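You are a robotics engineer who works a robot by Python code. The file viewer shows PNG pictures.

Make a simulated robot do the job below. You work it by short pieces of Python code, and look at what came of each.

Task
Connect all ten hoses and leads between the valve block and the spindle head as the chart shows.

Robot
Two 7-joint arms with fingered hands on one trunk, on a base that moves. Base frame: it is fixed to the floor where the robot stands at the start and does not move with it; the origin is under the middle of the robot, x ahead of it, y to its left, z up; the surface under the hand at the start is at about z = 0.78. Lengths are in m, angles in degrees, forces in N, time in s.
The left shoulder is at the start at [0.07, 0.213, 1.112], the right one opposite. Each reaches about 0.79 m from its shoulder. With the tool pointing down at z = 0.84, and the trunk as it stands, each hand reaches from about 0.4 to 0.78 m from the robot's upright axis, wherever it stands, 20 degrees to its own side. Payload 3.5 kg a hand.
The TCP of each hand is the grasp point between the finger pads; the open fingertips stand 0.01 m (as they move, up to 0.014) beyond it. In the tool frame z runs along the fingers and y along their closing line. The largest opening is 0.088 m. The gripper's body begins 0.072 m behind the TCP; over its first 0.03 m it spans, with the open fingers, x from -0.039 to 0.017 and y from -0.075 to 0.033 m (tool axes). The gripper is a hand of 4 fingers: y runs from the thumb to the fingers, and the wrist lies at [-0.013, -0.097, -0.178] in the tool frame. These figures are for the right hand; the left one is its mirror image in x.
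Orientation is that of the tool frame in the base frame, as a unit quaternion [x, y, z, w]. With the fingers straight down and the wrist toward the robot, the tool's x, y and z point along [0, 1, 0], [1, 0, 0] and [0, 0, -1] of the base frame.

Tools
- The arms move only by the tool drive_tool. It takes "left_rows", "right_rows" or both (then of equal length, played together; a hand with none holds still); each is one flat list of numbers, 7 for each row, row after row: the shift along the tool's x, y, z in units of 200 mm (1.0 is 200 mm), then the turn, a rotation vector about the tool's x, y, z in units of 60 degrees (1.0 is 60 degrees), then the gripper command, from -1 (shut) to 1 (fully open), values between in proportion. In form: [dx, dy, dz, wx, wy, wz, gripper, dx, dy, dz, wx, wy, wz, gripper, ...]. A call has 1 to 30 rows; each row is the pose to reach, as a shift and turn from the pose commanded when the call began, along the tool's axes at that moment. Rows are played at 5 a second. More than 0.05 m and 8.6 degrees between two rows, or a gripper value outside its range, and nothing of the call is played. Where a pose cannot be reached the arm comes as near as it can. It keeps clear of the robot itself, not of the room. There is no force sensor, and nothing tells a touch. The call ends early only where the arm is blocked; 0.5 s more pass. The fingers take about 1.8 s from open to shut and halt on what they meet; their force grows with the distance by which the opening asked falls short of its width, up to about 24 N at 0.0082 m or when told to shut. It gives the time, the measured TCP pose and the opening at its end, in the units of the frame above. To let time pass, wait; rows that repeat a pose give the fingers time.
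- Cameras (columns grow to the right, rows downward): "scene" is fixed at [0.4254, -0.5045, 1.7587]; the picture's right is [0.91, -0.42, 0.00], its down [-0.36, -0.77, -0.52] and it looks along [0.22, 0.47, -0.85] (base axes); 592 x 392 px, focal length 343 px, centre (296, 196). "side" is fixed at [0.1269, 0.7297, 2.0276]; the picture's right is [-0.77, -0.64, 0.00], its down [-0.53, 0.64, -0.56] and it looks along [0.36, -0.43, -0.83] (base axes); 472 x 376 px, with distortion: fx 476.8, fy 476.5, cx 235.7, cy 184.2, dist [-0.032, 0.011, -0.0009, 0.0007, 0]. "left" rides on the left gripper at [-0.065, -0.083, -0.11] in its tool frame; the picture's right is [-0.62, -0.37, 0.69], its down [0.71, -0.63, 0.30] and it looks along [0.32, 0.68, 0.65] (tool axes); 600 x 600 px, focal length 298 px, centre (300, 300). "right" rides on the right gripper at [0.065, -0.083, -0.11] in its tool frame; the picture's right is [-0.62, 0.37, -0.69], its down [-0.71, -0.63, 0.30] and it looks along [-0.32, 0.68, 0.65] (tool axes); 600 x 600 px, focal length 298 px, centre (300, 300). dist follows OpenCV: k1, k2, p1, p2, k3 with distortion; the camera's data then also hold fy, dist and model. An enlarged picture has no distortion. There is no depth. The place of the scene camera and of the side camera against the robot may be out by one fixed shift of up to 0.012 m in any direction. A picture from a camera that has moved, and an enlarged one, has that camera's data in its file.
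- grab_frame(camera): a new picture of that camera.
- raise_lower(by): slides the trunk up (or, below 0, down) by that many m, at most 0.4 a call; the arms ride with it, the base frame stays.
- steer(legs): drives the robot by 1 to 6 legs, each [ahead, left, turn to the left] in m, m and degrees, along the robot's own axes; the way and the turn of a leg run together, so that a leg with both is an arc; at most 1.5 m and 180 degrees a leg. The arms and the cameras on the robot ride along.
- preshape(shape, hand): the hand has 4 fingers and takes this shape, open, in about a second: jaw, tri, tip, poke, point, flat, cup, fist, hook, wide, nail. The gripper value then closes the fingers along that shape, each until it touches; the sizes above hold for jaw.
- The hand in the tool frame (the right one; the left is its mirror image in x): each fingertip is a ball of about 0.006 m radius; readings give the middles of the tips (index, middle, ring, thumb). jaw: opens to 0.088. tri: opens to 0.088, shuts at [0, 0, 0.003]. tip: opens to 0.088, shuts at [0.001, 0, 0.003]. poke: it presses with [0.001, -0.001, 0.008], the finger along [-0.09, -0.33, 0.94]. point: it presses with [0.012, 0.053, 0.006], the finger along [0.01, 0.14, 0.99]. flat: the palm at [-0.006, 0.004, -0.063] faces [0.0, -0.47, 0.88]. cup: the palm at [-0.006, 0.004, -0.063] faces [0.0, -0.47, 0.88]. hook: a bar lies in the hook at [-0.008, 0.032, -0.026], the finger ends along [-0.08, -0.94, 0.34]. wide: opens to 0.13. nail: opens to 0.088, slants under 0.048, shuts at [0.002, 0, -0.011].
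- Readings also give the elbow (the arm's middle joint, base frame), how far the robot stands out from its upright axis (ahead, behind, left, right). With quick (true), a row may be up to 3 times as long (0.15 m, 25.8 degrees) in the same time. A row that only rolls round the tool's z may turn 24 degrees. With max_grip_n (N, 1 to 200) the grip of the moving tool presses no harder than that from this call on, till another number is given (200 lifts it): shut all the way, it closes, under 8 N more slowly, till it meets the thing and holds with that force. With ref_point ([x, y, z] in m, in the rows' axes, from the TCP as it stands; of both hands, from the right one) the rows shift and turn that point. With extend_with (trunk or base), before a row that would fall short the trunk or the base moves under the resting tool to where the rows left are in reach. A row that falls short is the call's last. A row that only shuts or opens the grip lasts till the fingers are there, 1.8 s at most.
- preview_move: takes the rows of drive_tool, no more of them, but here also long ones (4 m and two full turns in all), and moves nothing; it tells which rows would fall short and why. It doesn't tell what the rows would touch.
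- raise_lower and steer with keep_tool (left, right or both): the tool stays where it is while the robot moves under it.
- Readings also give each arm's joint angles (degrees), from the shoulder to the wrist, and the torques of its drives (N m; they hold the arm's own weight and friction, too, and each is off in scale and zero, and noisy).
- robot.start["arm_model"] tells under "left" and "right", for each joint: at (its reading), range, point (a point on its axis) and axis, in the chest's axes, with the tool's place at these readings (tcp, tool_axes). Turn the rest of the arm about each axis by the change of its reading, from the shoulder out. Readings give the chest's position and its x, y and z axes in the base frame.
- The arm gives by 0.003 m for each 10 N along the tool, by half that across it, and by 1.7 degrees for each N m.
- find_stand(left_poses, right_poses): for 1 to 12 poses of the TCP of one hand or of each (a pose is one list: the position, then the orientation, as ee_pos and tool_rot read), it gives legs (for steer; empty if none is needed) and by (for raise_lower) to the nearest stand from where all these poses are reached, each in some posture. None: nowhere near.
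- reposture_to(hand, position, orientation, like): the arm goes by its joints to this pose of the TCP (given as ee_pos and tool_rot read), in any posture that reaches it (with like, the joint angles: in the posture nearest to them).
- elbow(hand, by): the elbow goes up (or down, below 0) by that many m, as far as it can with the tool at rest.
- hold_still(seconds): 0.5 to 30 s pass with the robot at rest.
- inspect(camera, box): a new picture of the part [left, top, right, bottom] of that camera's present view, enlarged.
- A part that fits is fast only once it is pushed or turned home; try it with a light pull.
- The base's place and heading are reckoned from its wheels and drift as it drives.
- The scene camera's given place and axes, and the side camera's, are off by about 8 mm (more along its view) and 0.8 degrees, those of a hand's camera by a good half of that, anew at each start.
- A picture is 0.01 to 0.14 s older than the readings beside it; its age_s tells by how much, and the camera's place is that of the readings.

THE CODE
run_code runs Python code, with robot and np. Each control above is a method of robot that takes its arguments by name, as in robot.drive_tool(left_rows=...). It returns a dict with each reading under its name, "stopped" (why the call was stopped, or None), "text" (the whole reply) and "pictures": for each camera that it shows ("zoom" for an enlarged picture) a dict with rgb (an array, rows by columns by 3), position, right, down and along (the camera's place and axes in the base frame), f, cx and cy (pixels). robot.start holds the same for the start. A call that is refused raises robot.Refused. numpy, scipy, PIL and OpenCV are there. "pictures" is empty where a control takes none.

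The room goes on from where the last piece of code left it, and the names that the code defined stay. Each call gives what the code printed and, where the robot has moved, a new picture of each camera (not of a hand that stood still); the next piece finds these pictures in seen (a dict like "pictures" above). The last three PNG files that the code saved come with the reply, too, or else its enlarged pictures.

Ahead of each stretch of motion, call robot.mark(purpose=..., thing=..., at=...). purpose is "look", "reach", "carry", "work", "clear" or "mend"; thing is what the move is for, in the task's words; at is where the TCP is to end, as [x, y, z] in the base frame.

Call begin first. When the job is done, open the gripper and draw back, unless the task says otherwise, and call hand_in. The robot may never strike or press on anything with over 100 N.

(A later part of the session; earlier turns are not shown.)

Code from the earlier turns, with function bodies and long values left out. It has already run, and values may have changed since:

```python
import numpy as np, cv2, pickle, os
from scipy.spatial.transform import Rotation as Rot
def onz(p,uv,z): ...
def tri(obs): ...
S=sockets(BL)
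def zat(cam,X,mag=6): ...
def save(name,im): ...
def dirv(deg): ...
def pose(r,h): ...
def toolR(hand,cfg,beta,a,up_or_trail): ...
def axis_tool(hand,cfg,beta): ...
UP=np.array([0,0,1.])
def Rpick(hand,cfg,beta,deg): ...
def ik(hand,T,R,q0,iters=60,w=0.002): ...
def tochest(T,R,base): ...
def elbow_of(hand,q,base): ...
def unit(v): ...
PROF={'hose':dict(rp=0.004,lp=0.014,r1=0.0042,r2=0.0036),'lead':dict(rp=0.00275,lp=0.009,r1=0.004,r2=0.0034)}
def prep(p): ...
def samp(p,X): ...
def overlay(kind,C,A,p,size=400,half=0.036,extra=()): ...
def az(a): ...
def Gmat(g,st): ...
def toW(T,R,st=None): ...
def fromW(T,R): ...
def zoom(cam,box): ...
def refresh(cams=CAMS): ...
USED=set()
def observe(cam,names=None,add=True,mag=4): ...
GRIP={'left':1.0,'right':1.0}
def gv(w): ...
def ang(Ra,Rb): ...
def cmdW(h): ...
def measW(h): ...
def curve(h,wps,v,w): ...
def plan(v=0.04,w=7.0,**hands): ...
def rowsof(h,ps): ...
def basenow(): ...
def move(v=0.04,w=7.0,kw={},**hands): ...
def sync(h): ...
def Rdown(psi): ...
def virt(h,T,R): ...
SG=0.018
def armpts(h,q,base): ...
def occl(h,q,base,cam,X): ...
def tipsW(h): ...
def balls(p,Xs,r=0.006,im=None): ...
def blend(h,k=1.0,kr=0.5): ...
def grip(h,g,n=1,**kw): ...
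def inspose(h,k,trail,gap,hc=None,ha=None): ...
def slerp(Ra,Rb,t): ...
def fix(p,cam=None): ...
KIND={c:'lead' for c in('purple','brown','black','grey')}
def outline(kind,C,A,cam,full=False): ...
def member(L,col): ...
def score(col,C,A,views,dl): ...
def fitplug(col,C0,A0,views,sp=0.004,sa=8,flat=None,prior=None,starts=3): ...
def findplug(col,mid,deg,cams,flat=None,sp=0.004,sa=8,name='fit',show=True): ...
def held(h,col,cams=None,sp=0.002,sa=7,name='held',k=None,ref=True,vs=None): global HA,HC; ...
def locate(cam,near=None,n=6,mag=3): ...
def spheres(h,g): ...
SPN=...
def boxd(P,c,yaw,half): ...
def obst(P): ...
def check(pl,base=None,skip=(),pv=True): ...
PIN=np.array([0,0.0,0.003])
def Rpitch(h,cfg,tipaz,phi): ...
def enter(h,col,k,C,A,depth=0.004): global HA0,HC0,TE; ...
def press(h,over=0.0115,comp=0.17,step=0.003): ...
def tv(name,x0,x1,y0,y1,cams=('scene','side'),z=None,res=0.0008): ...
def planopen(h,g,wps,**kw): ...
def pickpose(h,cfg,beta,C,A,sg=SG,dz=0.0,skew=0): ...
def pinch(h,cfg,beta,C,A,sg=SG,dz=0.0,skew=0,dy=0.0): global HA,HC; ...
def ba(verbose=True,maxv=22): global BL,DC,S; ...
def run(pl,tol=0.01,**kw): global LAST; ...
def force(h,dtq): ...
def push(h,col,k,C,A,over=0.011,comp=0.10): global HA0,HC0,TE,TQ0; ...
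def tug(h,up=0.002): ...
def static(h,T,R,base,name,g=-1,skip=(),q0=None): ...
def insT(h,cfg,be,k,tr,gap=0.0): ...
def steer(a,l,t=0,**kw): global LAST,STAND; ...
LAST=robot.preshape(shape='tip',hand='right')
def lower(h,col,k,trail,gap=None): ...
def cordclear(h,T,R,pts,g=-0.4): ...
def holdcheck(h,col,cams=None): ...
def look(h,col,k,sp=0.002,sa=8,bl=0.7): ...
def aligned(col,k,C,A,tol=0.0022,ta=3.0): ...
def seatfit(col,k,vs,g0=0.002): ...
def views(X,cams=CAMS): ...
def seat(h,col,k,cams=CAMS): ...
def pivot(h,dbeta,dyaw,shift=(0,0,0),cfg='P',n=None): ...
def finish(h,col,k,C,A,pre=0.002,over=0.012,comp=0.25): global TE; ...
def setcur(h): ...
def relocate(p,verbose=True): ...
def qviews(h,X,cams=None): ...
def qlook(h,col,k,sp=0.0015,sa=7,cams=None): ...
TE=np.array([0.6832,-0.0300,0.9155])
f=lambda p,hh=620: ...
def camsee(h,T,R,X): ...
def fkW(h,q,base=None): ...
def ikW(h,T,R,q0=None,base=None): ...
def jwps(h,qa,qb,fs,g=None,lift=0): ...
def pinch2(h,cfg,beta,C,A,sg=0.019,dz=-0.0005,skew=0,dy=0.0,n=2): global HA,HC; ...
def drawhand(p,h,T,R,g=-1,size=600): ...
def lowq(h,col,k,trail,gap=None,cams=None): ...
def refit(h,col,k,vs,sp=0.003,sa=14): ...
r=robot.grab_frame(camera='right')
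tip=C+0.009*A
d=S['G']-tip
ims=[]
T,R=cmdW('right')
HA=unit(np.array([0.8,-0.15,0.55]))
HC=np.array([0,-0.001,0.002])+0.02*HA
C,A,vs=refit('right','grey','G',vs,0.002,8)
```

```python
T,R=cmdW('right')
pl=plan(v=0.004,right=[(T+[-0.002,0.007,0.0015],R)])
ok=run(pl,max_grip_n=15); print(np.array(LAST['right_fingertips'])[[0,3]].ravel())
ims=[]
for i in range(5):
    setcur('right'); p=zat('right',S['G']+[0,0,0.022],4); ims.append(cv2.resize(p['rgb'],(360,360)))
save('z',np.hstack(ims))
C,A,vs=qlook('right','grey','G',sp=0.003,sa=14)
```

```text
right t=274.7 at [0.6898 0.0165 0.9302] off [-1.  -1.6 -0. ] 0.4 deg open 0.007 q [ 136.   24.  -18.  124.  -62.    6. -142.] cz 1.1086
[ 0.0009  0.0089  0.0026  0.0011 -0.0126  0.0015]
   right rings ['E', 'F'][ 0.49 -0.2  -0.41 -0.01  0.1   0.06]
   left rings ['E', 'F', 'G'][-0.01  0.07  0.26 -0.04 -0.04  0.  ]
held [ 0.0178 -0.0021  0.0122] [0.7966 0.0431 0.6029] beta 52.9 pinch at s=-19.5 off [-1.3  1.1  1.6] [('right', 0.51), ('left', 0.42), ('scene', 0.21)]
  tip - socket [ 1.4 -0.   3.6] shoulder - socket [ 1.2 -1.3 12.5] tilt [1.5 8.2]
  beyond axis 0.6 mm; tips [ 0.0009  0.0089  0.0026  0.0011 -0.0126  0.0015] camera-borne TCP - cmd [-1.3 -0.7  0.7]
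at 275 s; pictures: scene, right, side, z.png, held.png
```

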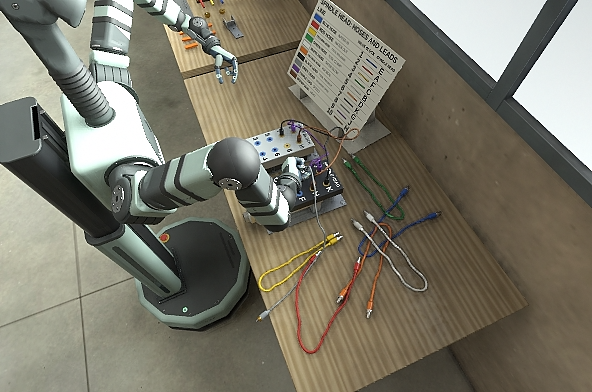

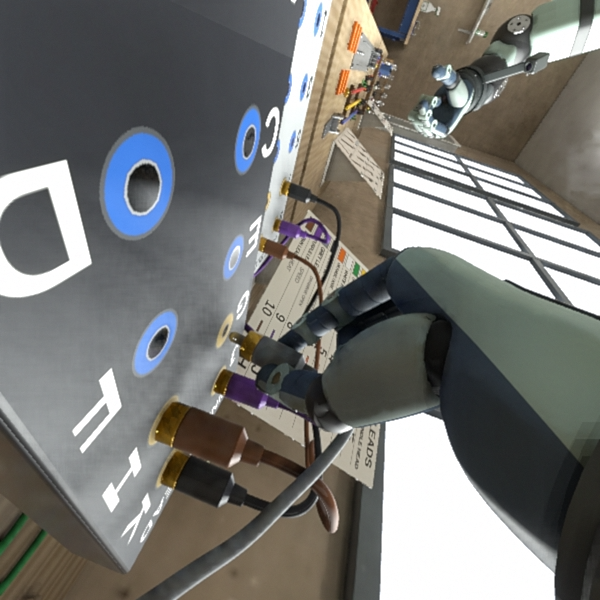

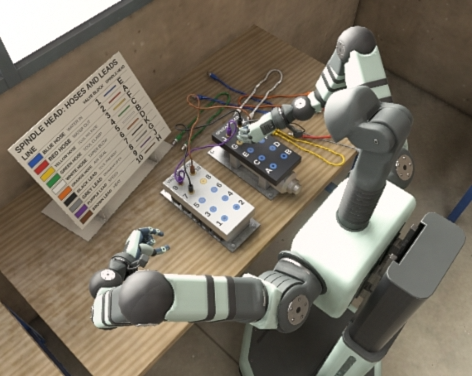

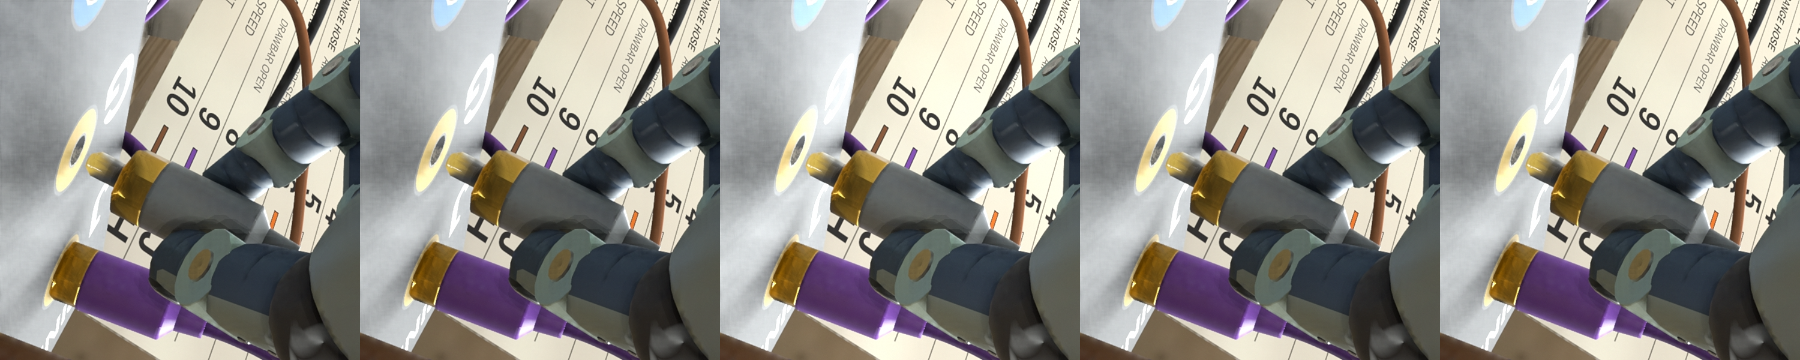

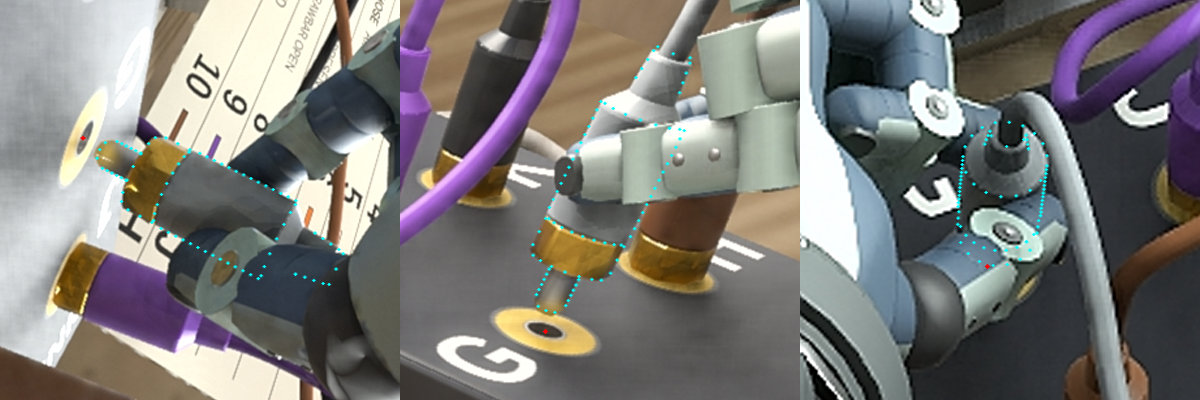

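```python
T,R=cmdW('right'); TQ0=np.array(LAST['right_joint torques'])
robot.mark(purpose='work',thing='push grey lead plug into G',at=[float(x) for x in T+[0,0.004,-0.0125]])
rows=[(-1.2,-0.3,-1.5),(-1.2,-0.3,-4.0),(-1.2,0.0,-6.3)]
ok=run({'right':[(T+np.array(d)/1000,R,-1) for d in rows]})
print('force',force('right',np.array(LAST['right_joint torques'])-TQ0))
C,A,vs=qlook('right','grey','G',sp=0.002,sa=8)
```

```text
right t=275.5 at [0.6877 0.0176 0.9251] off [-1.9 -0.5  1.2] 0.3 deg open 0.0073 q [ 135.   24.  -18.  123.  -62.    6. -143.] cz 1.1087
force [-2.1584 -0.2778  3.7979]
   right rings ['F', 'G'][ 0.67 -0.02  0.14  0.03  0.06 -0.01]
   left rings ['E', 'F', 'G'][ 0.28  0.09 -0.   -0.04  0.16  0.1 ]
held [ 0.0162 -0.0018  0.011 ] [0.8046 0.0403 0.5925] beta 53.6 pinch at s=-17.5 off [-1.1  0.6  1.5] [('right', 0.49), ('left', 0.46), ('scene', 0.23)]
  tip - socket [-0.   0.1 -0.7] shoulder - socket [-0.1 -1.2  8.2] tilt [0.8 8. ]
  beyond axis 0.6 mm; tips [ 0.0009  0.0089  0.0026  0.0011 -0.0126  0.0015] camera-borne TCP - cmd [-1.2 -0.6  1.6]
at 275 s; pictures: scene, right, side, held.png
```

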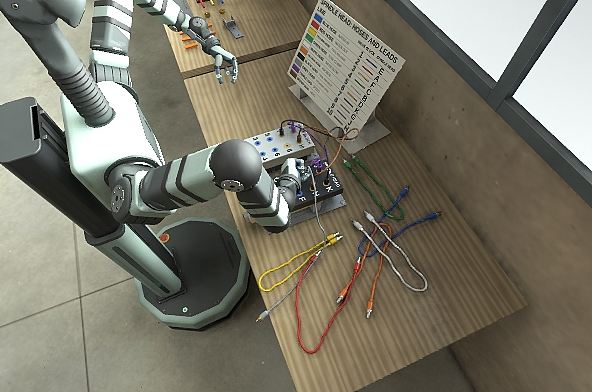

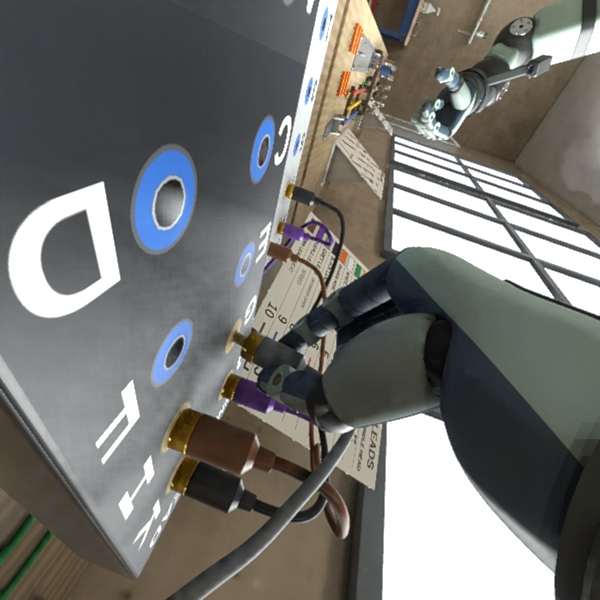

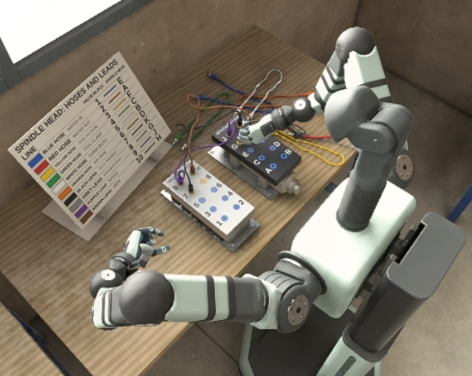

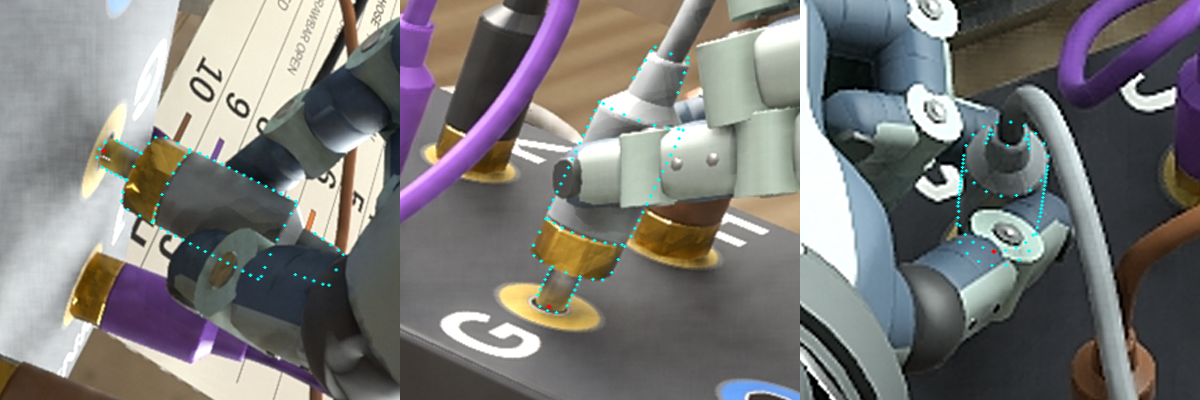

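```python
def finish(h,col,k,C,A,pre=0.002,over=0.012,comp=0.25,**kw):
    global TE
    T,R=cmdW(h); gap=C[2]-S[k][2]-0.0005; y=unit(np.r_[R[:2,1],0]); lat=np.r_[A[:2],0]*(0.017+PROF[KIND[col]]['lp'])
    TE=T+lat+[0,0,pre-gap]; d=gap+over-pre; n=int(np.ceil(d/0.003))
    pl={h:[(T+lat*min(1,2.5*i/n)-y*comp*(over-pre)*min(1,1.5*i/n)-[0,0,d*i/n],R,-1) for i in range(1,n+1)]}
    r=robot.preview_move(**{h+'_rows':rowsof(h,pl[h])})
    if 'every row is in reach' not in r['text']: print(r['text'][:300]); return False
    ok=run(pl,tol=0.025,**kw)
    print('force on hand',np.round(force(h,np.array(LAST[h+'_joint torques'])-TQ0),1)); return ok
ok=finish('right','grey','G',C,A,pre=0.002,over=0.012,comp=0.25,max_grip_n=20)
C,A,vs=seat('right','grey','G',cams=('right','left','scene'))
```

```text
right t=276.9 at [0.6884 0.0214 0.9142] off [-1.7  2.1  8. ] 0.8 deg open 0.0076 q [ 131.   25.  -16.  122.  -63.    8. -145.] cz 1.1084
force on hand [-1.9  1.1 13.8]
left C(1.3,-0.7) A(1.3,-0.9)
  view corr [ 0.09  0.11 -0.04 -0.05  0.08  0.07]
right 
seat grey G gap -0.3 xy [0.2 0.1] top leans [1.1 0.8] [('right', 0.3), ('left', 0.33), ('scene', 0.22)]
at 277 s; pictures: scene, right, side, seat.png
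```

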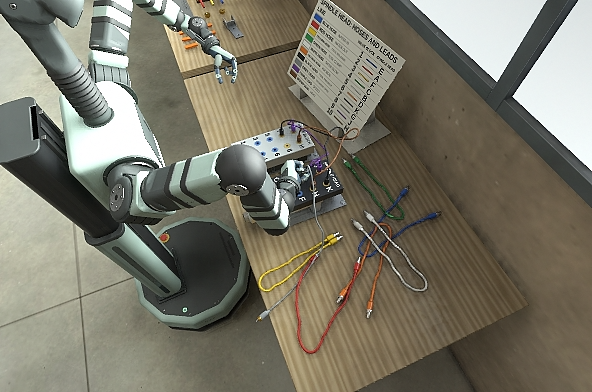

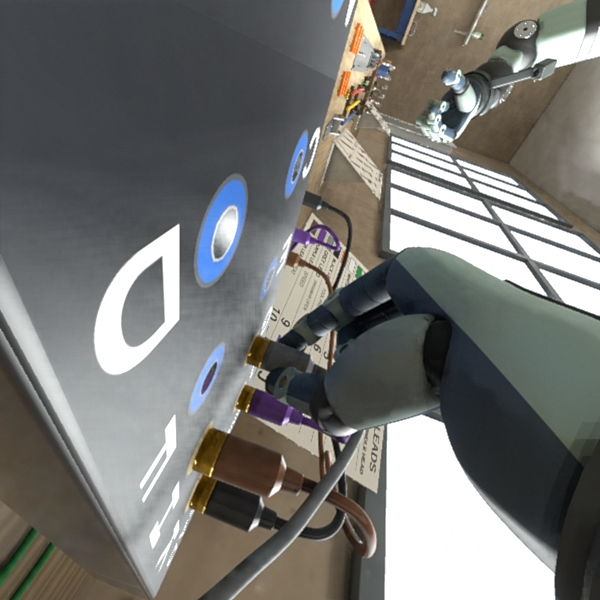

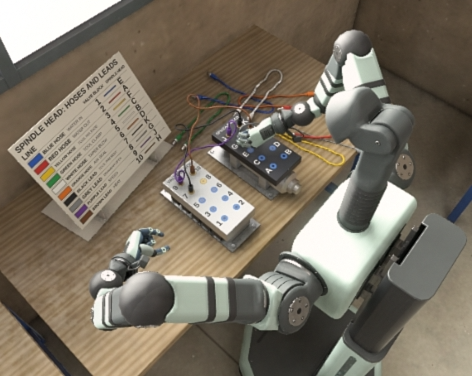

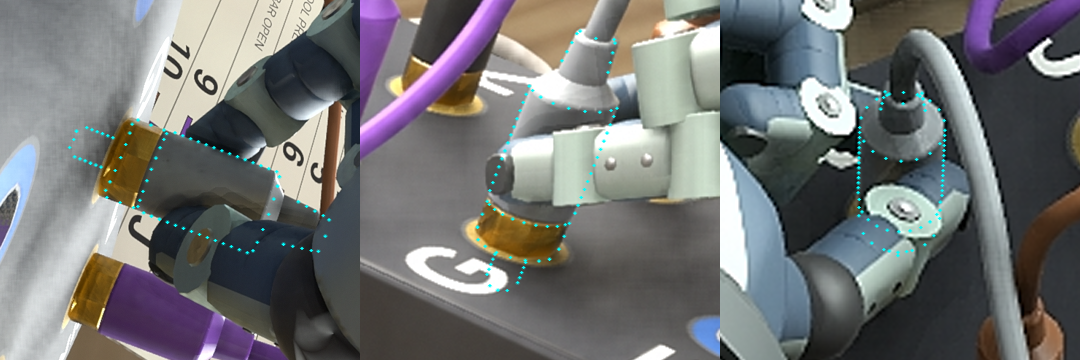

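```python
ok=tug('right',0.003); USED.add('G')
C,A,vs=seat('right','grey','G',cams=('right','left','scene'))
tv('tv',0.36,0.8,-0.52,-0.05,res=0.0007)
```

```text
right t=277.9 at [0.6903 0.0208 0.9182] off [ 0.4 -1.  -3. ] 0.6 deg open 0.0076 q [ 134.   24.  -17.  123.  -62.    8. -143.] cz 1.1072
force on hand [-0.6 -1.7 -3.6]
left C(1.2,-4.5) A(0.7,-4.6)
  view corr [ 0.01  0.18  0.09 -0.14 -0.03  0.1 ]
right 
seat grey G gap -0.3 xy [ 0.7 -0.9] top leans [-2.8 -5.9] [('right', 0.41), ('left', 0.24), ('scene', 0.2)]
at 278 s; pictures: scene, right, side, seat.png, tv.png
```

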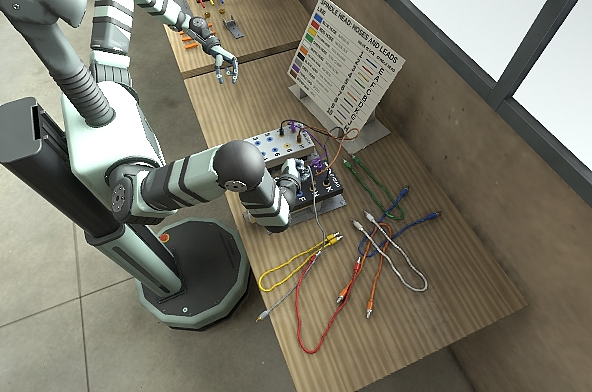

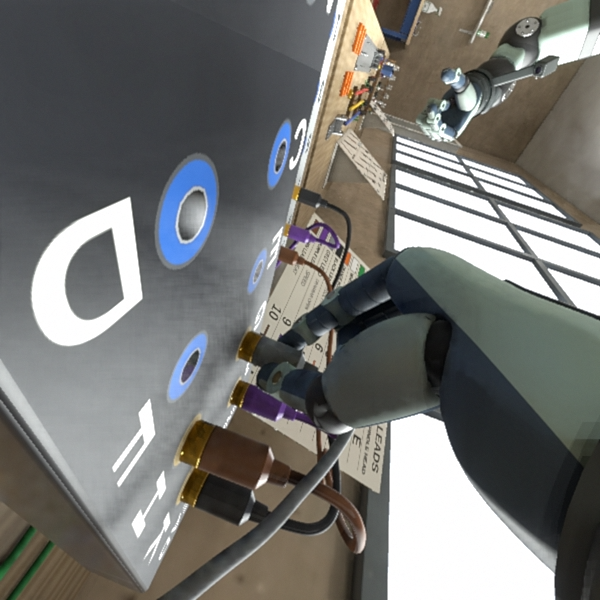

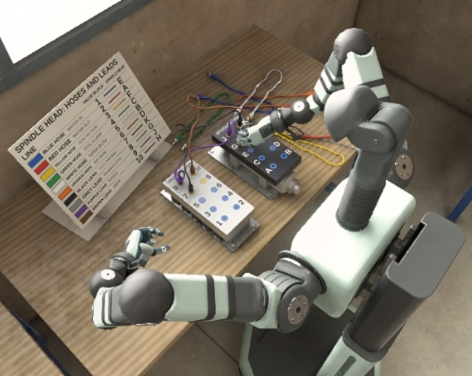

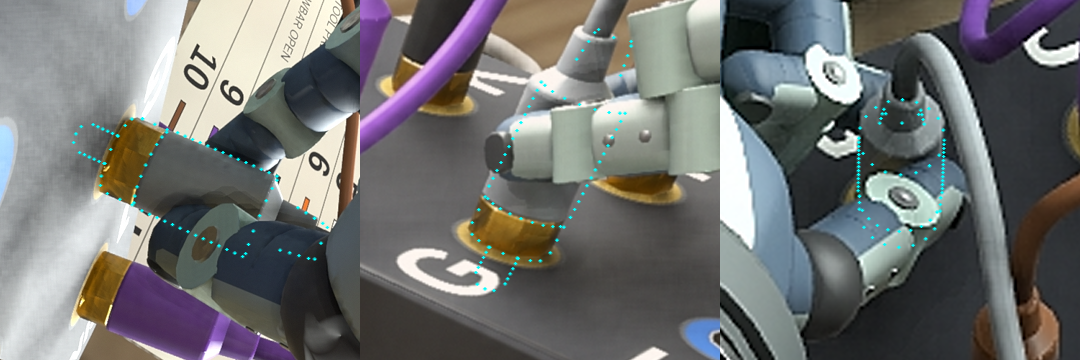

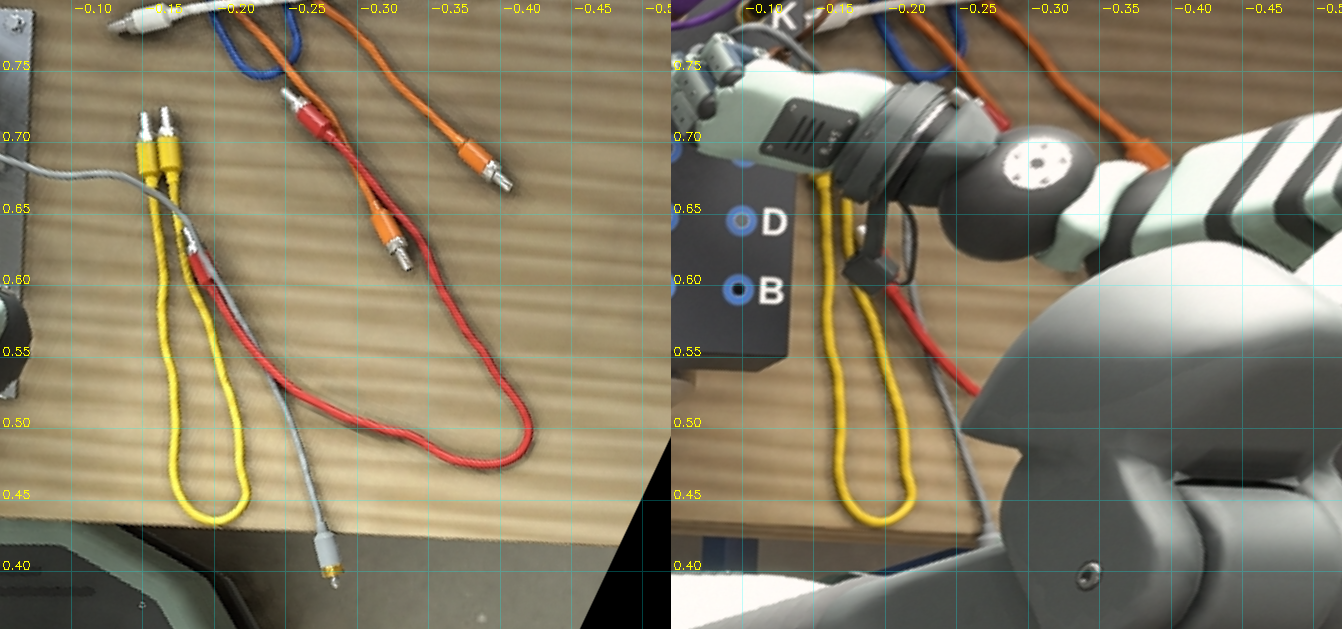

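```python
Cg,Ag=findplug('grey',(0.418,-0.279,0.787),195,('scene','side'),sp=0.005,sa=12,name='fit')
b=basenow(); q0=LAST['right_joint angles']
Cg0=np.array([0.403,-0.283,0.7865]); Ag0=dirv(195)
for cfg in 'PN':
  for be in (50,60):
    for roll in (-30,0,30):
        R=Rot.from_rotvec(np.radians(roll)*Ag0).as_matrix()@Rpick('right',cfg,be,195); T=Cg0-0.019*Ag0-R@PIN
        for qq in (q0,[125,60,0,80,0,-60,30]):
            static('right',T,R,b,'%s %d roll %d'%(cfg,be,roll),g=-0.35,q0=qq)
```

```text
fit shoulder [ 0.4047 -0.2801  0.785 ] dir -168.0 slope 10.8 [('scene', 0.32), ('side', 0.2)]
P 50 roll -30          [  86   50    0   50  -15 -114 -136] e 0.001 m 0 {'table': (9, 'tmcp')}
P 50 roll -30          [  85   51    1   49  -17 -114 -134] e 0.004 m 0 {'table': (9, 'tmcp')}
P 50 roll 0            [ 106   36  -34   77  -39  -77 -111] e 0.000 m 38 {'table': (12, 'rdip')}
P 50 roll 0            [103  36 -37  73 -55 -76 -99] e 0.000 m 29 {'table': (12, 'rdip')}
P 50 roll 30           [ 112   15  -42  102  -22  -43 -111] e 0.000 m 38 {'table': (-2, 'rpip')}
P 50 roll 30           [ 101    7  -56  100  -48  -39 -100] e 0.000 m 30 {'table': (-2, 'rpip')}
P 60 roll -30          [  91   57    1   54  -19 -111 -135] e 0.000 m 4 {'table': (12, 'tmcp')}
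P 60 roll -30          [  88   59    7   52  -27 -113 -126] e 0.000 m 2 {'table': (12, 'tmcp')}
P 60 roll 0            [ 111   36  -39   83  -41  -69 -119] e 0.000 m 43 {'table': (18, 'rdip')}
P 60 roll 0            [ 108   35  -42   80  -53  -67 -111] e 0.000 m 31 {'table': (18, 'rdip')}
P 60 roll 30           [ 116   15  -44  109  -23  -34 -120] e 0.000 m 35 {'table': (4, 'rpip')}
P 60 roll 30           [ 105    7  -58  107  -47  -30 -111] e 0.000 m 30 {'table': (4, 'rpip')}
N 50 roll -30          [116  12 -37 113   4 -20  20] e 0.000 m 31 {'table': (9, 'ipip')}
N 50 roll -30          [122  20 -28 112  20 -20  14] e 0.000 m 32 {'table': (9, 'ipip')}
N 50 roll 0            [  53   80   78  124  -66  114 -135] e 0.118 m 0 {}
N 50 roll 0            [114  11 -14 123  43  -1  48] e 0.000 m 21 {}
N 50 roll 30           [   4  -22  146  144  -84   19 -172] e 0.566 m 0 {'table': (-20, 'cam'), 'spindle': (1, 'wrist')}
N 50 roll 30           [ 94  -3  -8 118  62  -9  83] e 0.000 m 20 {'table': (-20, 'cam'), 'spindle': (-17, 'fore1')}
N 60 roll -30          [120  14 -42 116  -5 -15  23] e 0.000 m 28 {'table': (13, 'mpip')}
N 60 roll -30          [129  26 -31 115  16 -15  15] e 0.000 m 29 {'table': (13, 'mpip')}
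N 60 roll 0            [  58   85   68  128  -77  114 -134] e 0.076 m 0 {}
N 60 roll 0            [119  16 -16 129  40  10  51] e 0.000 m 15 {}
N 60 roll 30           [   0  -22  146  144  -84   18 -172] e 0.521 m 0 {'table': (-1, 'cam'), 'spindle': (17, 'wrist')}
N 60 roll 30           [ 94  -3  -7 126  63   3  95] e 0.000 m 18 {'table': (-1, 'cam'), 'spindle': (-1, 'fore1')}
at 278 s; pictures: fit.png
```

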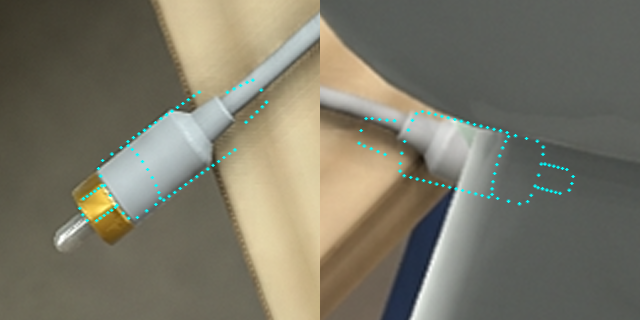

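```python
def release_wps(h,g,back=0.03,up=0.06):
    T,R=cmdW(h); z=R[:,2]; hb=-unit(np.r_[z[:2],0])
    return [(T-z*back,R,g,0.02),(T-z*back+hb*0.015+[0,0,up*0.8],R,g)]
def reachok(pl):
    k=max(1,int(np.ceil(len(next(iter(pl.values())))/30)))
    r=robot.preview_move(**{h+'_rows':rowsof(h,ps[::-1][::k][::-1]) for h,ps in pl.items()}); return 'every row is in reach' in r['text']
g=gv(0.028)
Tp,Rp=pickpose('right','P',48,np.array([0.40,-0.28,0.778]),dirv(192),0.018)
w0=release_wps('right',g,0.028,0.04)
qa=ikW('right',*w0[-1][:2])[0]; qb=ikW('right',Tp+[0,0,0.07],Rp,q0=[112,36,-34,77,-45,-77,-105])[0]; print(qa,qb)
w=jwps('right',qa,qb,(0.33,0.66),g,lift=0.02); print([x[0] for x in w])
pl=planopen('right',gv(0.028),w0+w+[(Tp+[0,0,0.07],Rp,gv(0.032))]); check(pl)
if reachok(pl):
    robot.mark(purpose='clear',thing='grey lead plug in G',at=[float(x) for x in w0[-1][0]]); grip('right',g)
    robot.mark(purpose='reach',thing='second grey lead plug',at=[float(x) for x in Tp]); ok=run(pl)
    refresh(); blend('right'); observe('left')
    p=fix(zat('left',S['G']+[0,0,0.014],6)); C,A,vs=seat('right','grey','G',cams=('left','scene','side'))
```

```text
[ 149.7572   29.5658  -20.9302  133.7979  -53.4581    2.2076 -144.688 ] [ 117.4941   34.1275  -40.2428   82.8634  -39.0243  -82.4396 -108.841 ]
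[array([ 0.6051, -0.0597,  0.8889]), array([ 0.5151, -0.165 ,  0.839 ])]
right 18 rows; margin (11, 2) err 0.0000 end q [ 119.   34.  -39.   84.  -32.  -83. -114.] {'spindle': (-13.7, 'itip', 6), 'pJ': (33.2, 'ttip', 0), 'pH': (13.6, 'tip', 0), 'pG': (1.2, 'ttip', 0)}
every row is in reach
right t=279.6 at [0.6876 0.0213 0.9207] off [-2.3 -0.5 -0.5] 0.4 deg open 0.0281 q [ 134.   24.  -17.  123.  -62.    8. -143.] cz 1.108
right t=282.9 at [ 0.602  -0.0648  0.8999] off [182.2 211.3  49.7] 66.6 deg open 0.0485 q [ 140.   26.  -33.  114.  -59.  -33. -122.] cz 1.109
STOPPED/OFF: stopped in row 10 (right hand): the arm was blocked; the commanded pose is now the measured one time_s: 282.9
left_ee_pos: [0.5961, 0.4337, 0.9787]
left_tool_rot: [0.748, 0.476, -0.388, 0.25]
left_opening: 0.0259
left_shape: tip
left_fingertips: [[0.0, 0.0199, 0.0043], [0.0072, -0.0027, -0.0403]
left 1(0.3,-0.8) 2(0.4,-0.8) 3(0.4,-0.8) 4(0.5,-0.8) 5(0.5,-0.7) 6(0.5,-0.7) 8(0.6,-0.6) A(0.6,-0.8) B(0.7,-0.5) C(0.7,-0.7) D(0.7,-0.5) E(0.7,-0.6) F(0.7,-0.3)
left C(0.7,-0.6) A(0.6,-0.7) B(0.7,-0.4)
  view corr [-0.02  0.11 -0.03 -0.04  0.05  0.02]
seat grey G gap 0.6 xy [ 0.2 -0.1] top leans [-0.2 -1.6] [('left', 0.41), ('scene', 0.33), ('side', 0.31)]
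at 283 s; pictures: scene, right, left, side, seat.png
```

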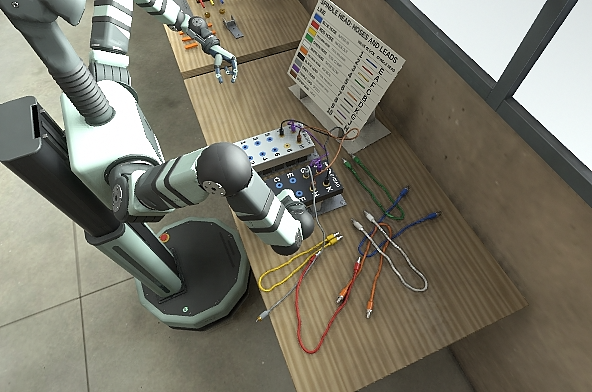

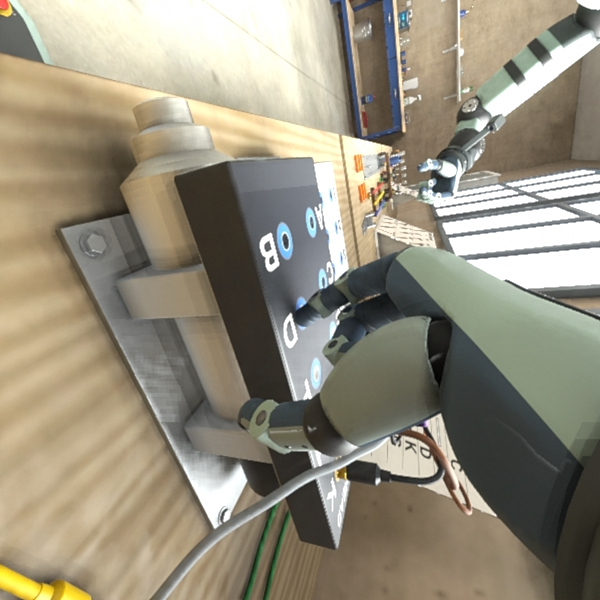

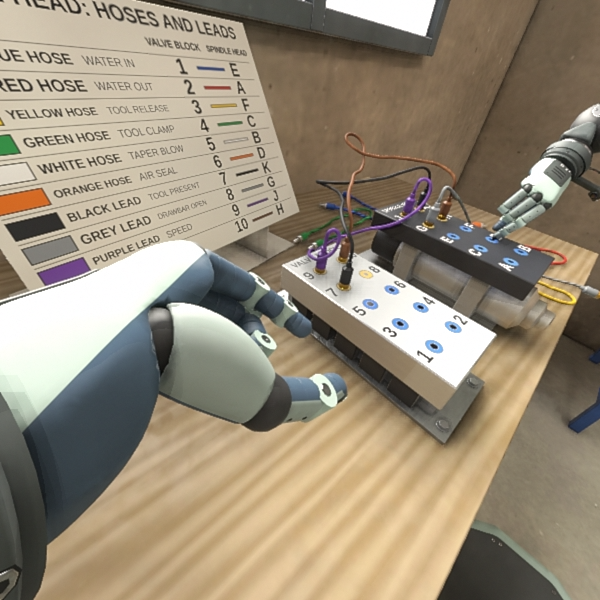

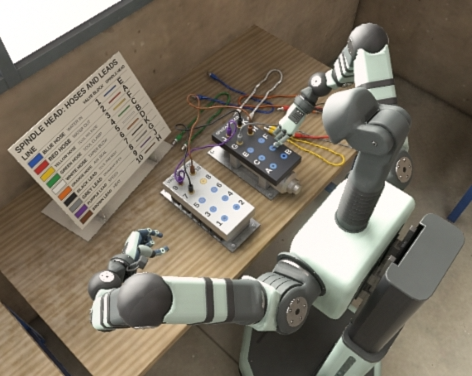

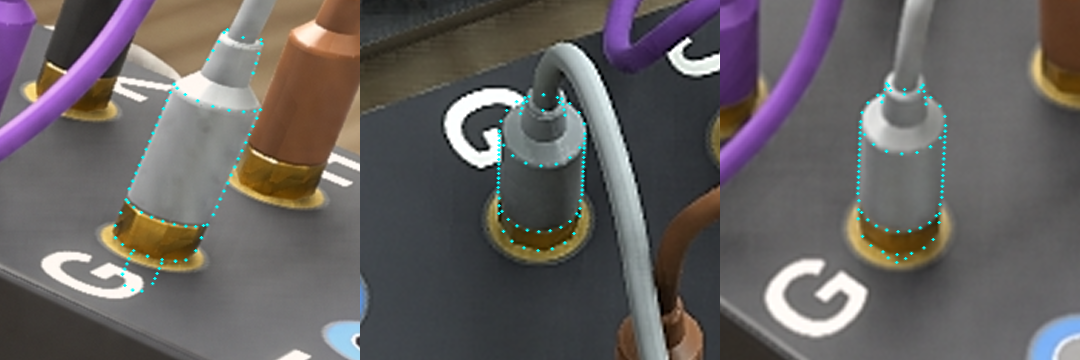

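```python
print(LAST['right_fingertips'],LAST['right_joint torques'])
sync('right'); GRIP['right']=gv(0.028)
def clear(pl,base=None):
    base=base or basenow(); out={}
    for h,ps in pl.items():
        q=np.array(LAST[h+'_joint angles']); rows=[]
        for i,(T,R,g) in enumerate(ps):
            q,e,m=ik(h,*tochest(*fromW(T,R),base),q,iters=16)
            s=spheres(h,g); P=T+s[:,:3]@R.T; el=elbow_of(h,q,base); wr=P[16]
            P=np.vstack([P,wr+(el-wr)*0.25,wr+(el-wr)*0.6,el]); r=np.r_[s[:,3],0.05,0.05,0.06]
            rows.append({k:(float((d-r).min())*1000,SPN[int(np.argmin(d-r))]) for k,d in obst(P).items()})
        out[h]=rows
    return out
def safe(pl,lim=8,skip=()):
    """every row keeps lim mm, or at least as much as the first or last row does; and the robot reaches every row"""
    check(pl,pv=False); ok=True
    for h,rows in clear(pl).items():
        for k in rows[0]:
            if k in skip: continue
            v=[r[k][0] for r in rows]; need=min(lim,v[0]-0.5,v[-1]-0.5)
            if min(v)<need or v[-1]<-0.5: ok=False; i=int(np.argmin(v)); print('UNSAFE',h,k,round(min(v),1),rows[i][k][1],'row',i)
    k=max(1,int(np.ceil(len(next(iter(pl.values())))/30)))
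    r=robot.preview_move(**{h+'_rows':rowsof(h,ps[::-1][::k][::-1]) for h,ps in pl.items()})
    if 'every row is in reach' not in r['text']: ok=False; print(r['text'].split('\n')[0][:500])
    return ok
T,R=cmdW('right'); Rt=Rp; Tt=Tp+[0,0,0.07]
pl=plan(v=0.035,right=[(T+[0,0,0.03],R,None,0.02),(np.array([0.55,-0.13,0.945]),slerp(R,Rt,0.35)),(np.array([0.47,-0.22,0.90]),slerp(R,Rt,0.75)),(Tt,Rt,gv(0.032))])
if safe(pl):
    robot.mark(purpose='mend',thing='lift finger off the spindle head, on to second grey plug',at=[float(x) for x in Tt]); ok=run(pl)
```

```text
[[0.0004, 0.0295, 0.0032], [-0.0074, -0.0035, -0.0399], [-0.0206, -0.0061, -0.0463], [-0.0006, -0.0313, 0.0018]] [5.63, -1.84, -5.22, -5.37, 2.56, 0.07, -0.1]
right 13 rows; margin (21, 3) err 0.0000 end q [ 117.   35.  -40.   82.  -38.  -83. -110.] {'spindle': (5.0, 'itip', 0)}
right t=286.0 at [ 0.4209 -0.2824  0.8502] off [ 1.4 -6.5 -0. ] 1.0 deg open 0.0316 q [ 116.   35.  -43.   81.  -48.  -82. -102.] cz 1.1073
at 286 s; pictures: scene, right, side
```

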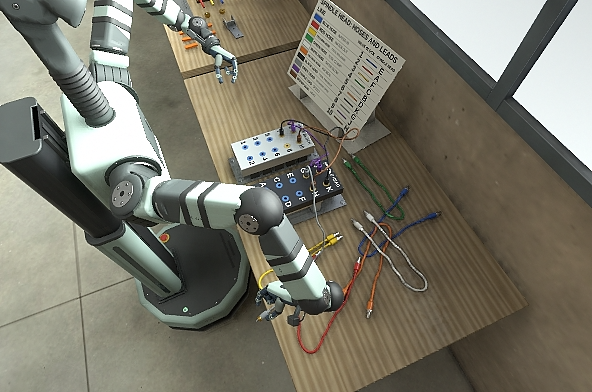

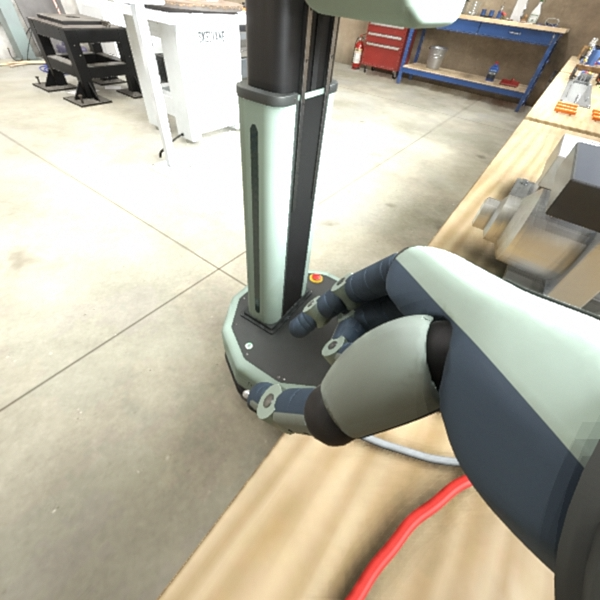

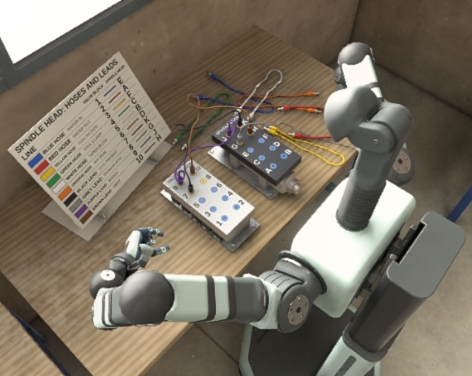

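```python
sync('right'); refresh(); print(blend('right'))
ps=[fix(zat('scene',[0.40,-0.28,0.78],6)),fix(zat('right',[0.40,-0.28,0.78],3))]
save('z',np.hstack([cv2.resize(p['rgb'],(int(p['rgb'].shape[1]*600/p['rgb'].shape[0]),600),interpolation=cv2.INTER_CUBIC) for p in ps]))
print([p['rgb'].shape for p in ps])
```

```text
[-0.8729  1.4742 -0.004 ]
[(392, 592, 3), (600, 600, 3)]
at 286 s; pictures: z.png
```

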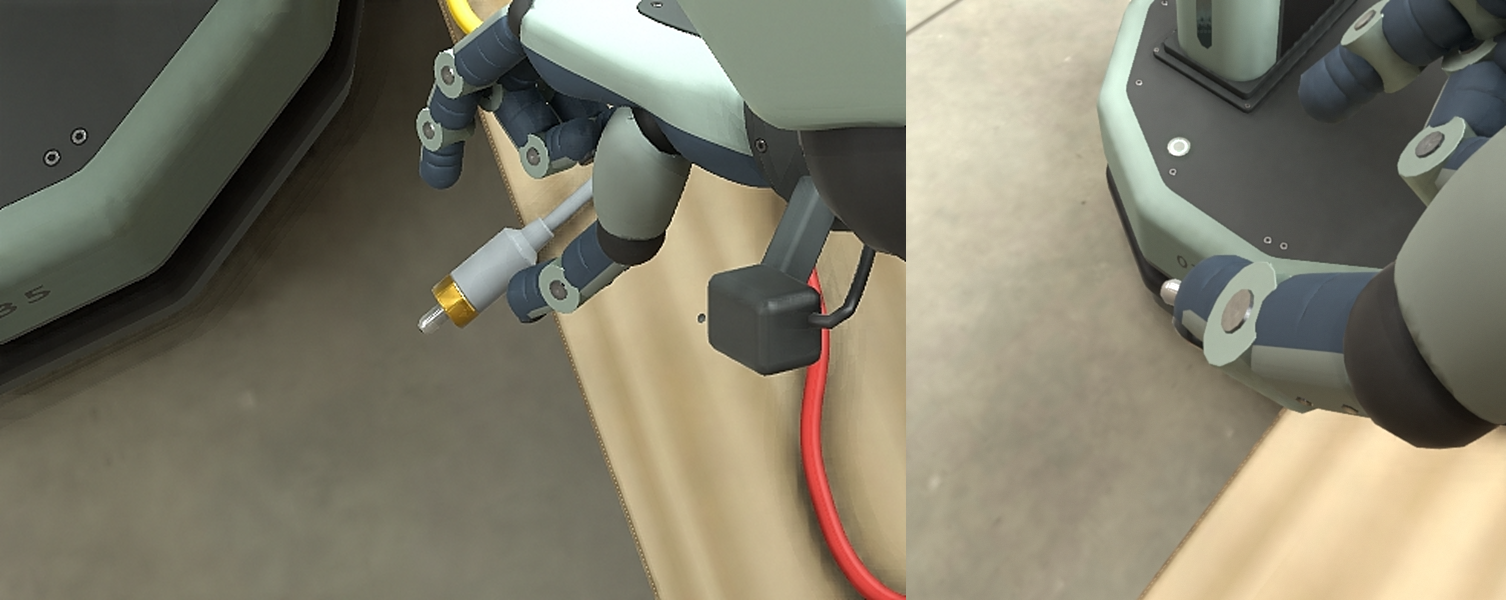

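```python
k=392/600
Xt,e=tri([(ps[0],np.array([421,330])*k),(ps[1],np.array([256,291.]))]); Xr=onz(ps[0],np.array([548,226])*k,0.7835); print(Xt,e,Xr,np.linalg.norm(Xt-Xr))
Ag=unit(Xt-Xr); Cg,Ag=findplug('grey',Xt-0.025*Ag,Ag,('scene',),sp=0.0015,sa=5,name='fit')
```

```text
[ 0.3882 -0.2827  0.7746] [0.0004189732632001335, 0.0004189732632001636] [ 0.4344 -0.2737  0.7835] 0.047940618638923724
fit shoulder [ 0.3972 -0.2813  0.7772] dir -167.6 slope -7.1 [('scene', 0.43)]
at 286 s; pictures: fit.png
```

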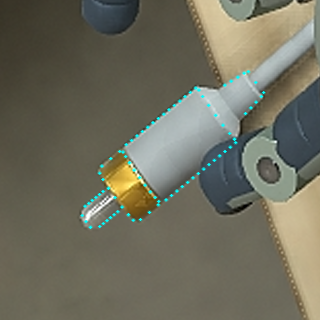

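```python
def pickpose(h,cfg,beta,C,A,sg=SG,dz=0.0,skew=0,roll=0):
    a=Rot.from_euler('z',skew,degrees=True).apply(A); u=unit(UP-a[2]*a); u=Rot.from_rotvec(np.radians(roll)*a).apply(u)
    R=toolR(h,cfg,beta,a,u); M=C-sg*A; return M+dz*u-R@PIN,R
def dirs(a,s): return np.r_[dirv(a)[:2]*np.cos(np.radians(s)),np.sin(np.radians(s))]
Cg=np.array([0.3972,-0.2813,0.7768]); Ag=dirs(191.5,-9)
Tp,Rp=pickpose('right','P',50,Cg,Ag,0.017)
robot.mark(purpose='reach',thing='second grey lead plug',at=[float(x) for x in Tp])
pl=plan(v=0.025,right=[(Tp+[0,0,0.02],Rp)])
if safe(pl): run(pl)
refresh(); blend('right')
Cg,Ag=findplug('grey',Cg-0.016*Ag,Ag,('right','scene'),sp=0.002,sa=5,name='fit')
```

```text
right 3 rows; margin (36, 0) err 0.0000 end q [ 113.   37.  -43.   83.  -47.  -70. -113.] {'table': (14.3, 'ttip', 2)}
right t=287.0 at [ 0.4153 -0.2798  0.8013] off [ 0.2 -2.1 -0.7] 0.2 deg open 0.0316 q [ 112.   36.  -44.   82.  -52.  -69. -110.] cz 1.1073
fit shoulder [ 0.3976 -0.2818  0.7803] dir -168.1 slope -8.5 [('right', 0.35), ('scene', 0.42)]
at 287 s; pictures: scene, right, side, fit.png
```

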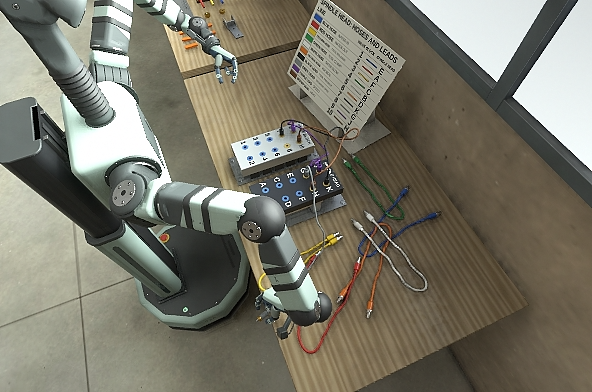

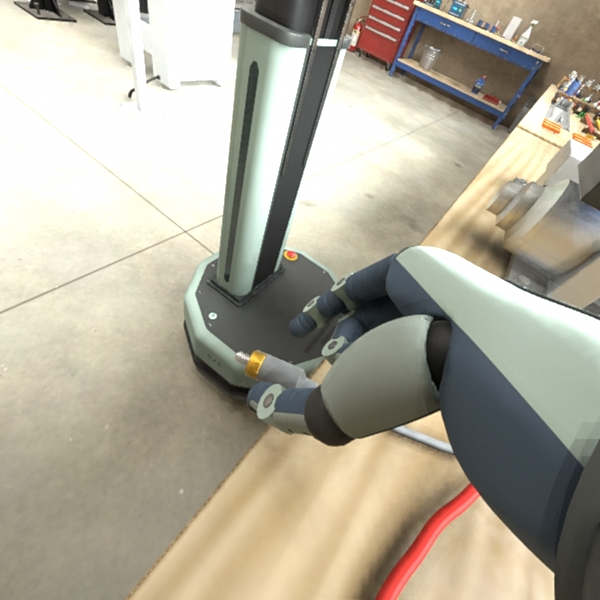

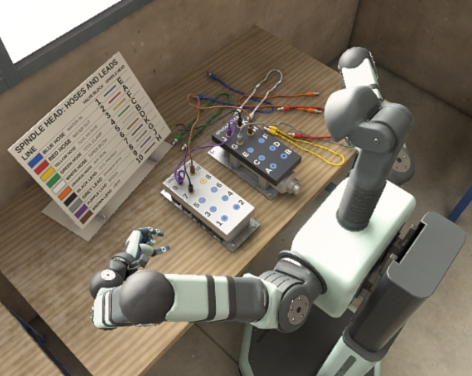

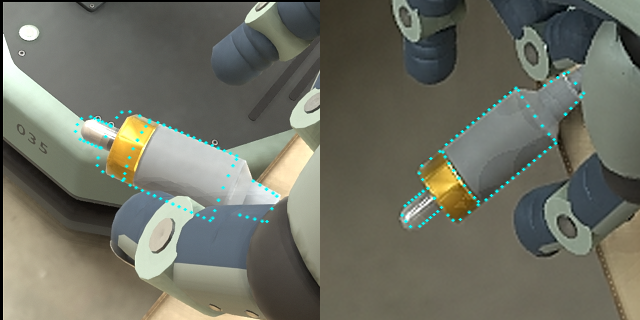

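```python
C1,A1=findplug('grey',Cg-0.016*Ag,Ag,('right',),sp=0.003,sa=4,name='fit')
```

```text
fit shoulder [ 0.399  -0.2812  0.7802] dir -165.8 slope -4.1 [('right', 0.54)]
at 287 s; pictures: fit.png
```

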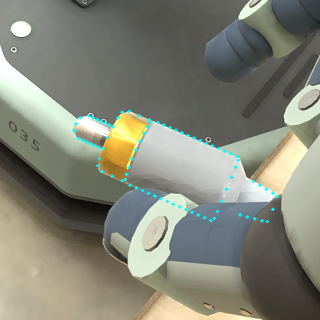

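```python
def pinch2(h,cfg,beta,C,A,sg=0.018,dz=-0.0005,skew=0,dy=0.0,n=2,roll=0,**kw):
    global HC,HA
    Tp,Rp=pickpose(h,cfg,beta,C,A,sg,dz,skew,roll); T,R=cmdW(h); Tp=Tp+dy*Rp[:,1]
    ok=move(v=0.015,**{h:[(Tp+[0,0,min(0.018,(T[2]-Tp[2])*0.55)],Rp),(Tp,Rp)]})
    if ok: grip(h,-1,n,**kw)
    HA=axis_tool(h,cfg,beta); HC=PIN+[0,-0.0015,-0.0005]+sg*HA
    print(np.array(LAST[h+'_fingertips'])[[0,3]].ravel()); return Tp,Rp
Cg=np.array([0.399,-0.2812,0.7797]); Ag=dirs(193,-6)
Tp,Rp=pinch2('right','P',50,Cg,Ag,sg=0.017,dz=-0.0003,dy=0.001,max_grip_n=18)
C,A,vs=holdcheck('right','grey',cams=['right'])
```

```text
right t=287.9 at [ 0.4168 -0.2758  0.7839] off [-0.1  0.3  0.2] 0.2 deg open 0.0316 q [ 107.   36.  -40.   80.  -51.  -70. -108.] cz 1.1073
right t=290.0 at [ 0.4167 -0.2758  0.7839] off [-0.2  0.3  0.2] 0.2 deg open 0.0094 q [ 107.   36.  -40.   80.  -51.  -70. -108.] cz 1.1073
[ 0.0009  0.01    0.0034 -0.0002 -0.0101  0.0025]
held [ 0.014  -0.001   0.0117] [ 0.8181 -0.0866  0.5686] beta 55.2 pinch at s=-16.2 off [-0.4 -0.4  0.5] [('right', 0.56)]
  fingertips beyond the axis by 0.6 mm
at 290 s; pictures: scene, right, side, held.png
```

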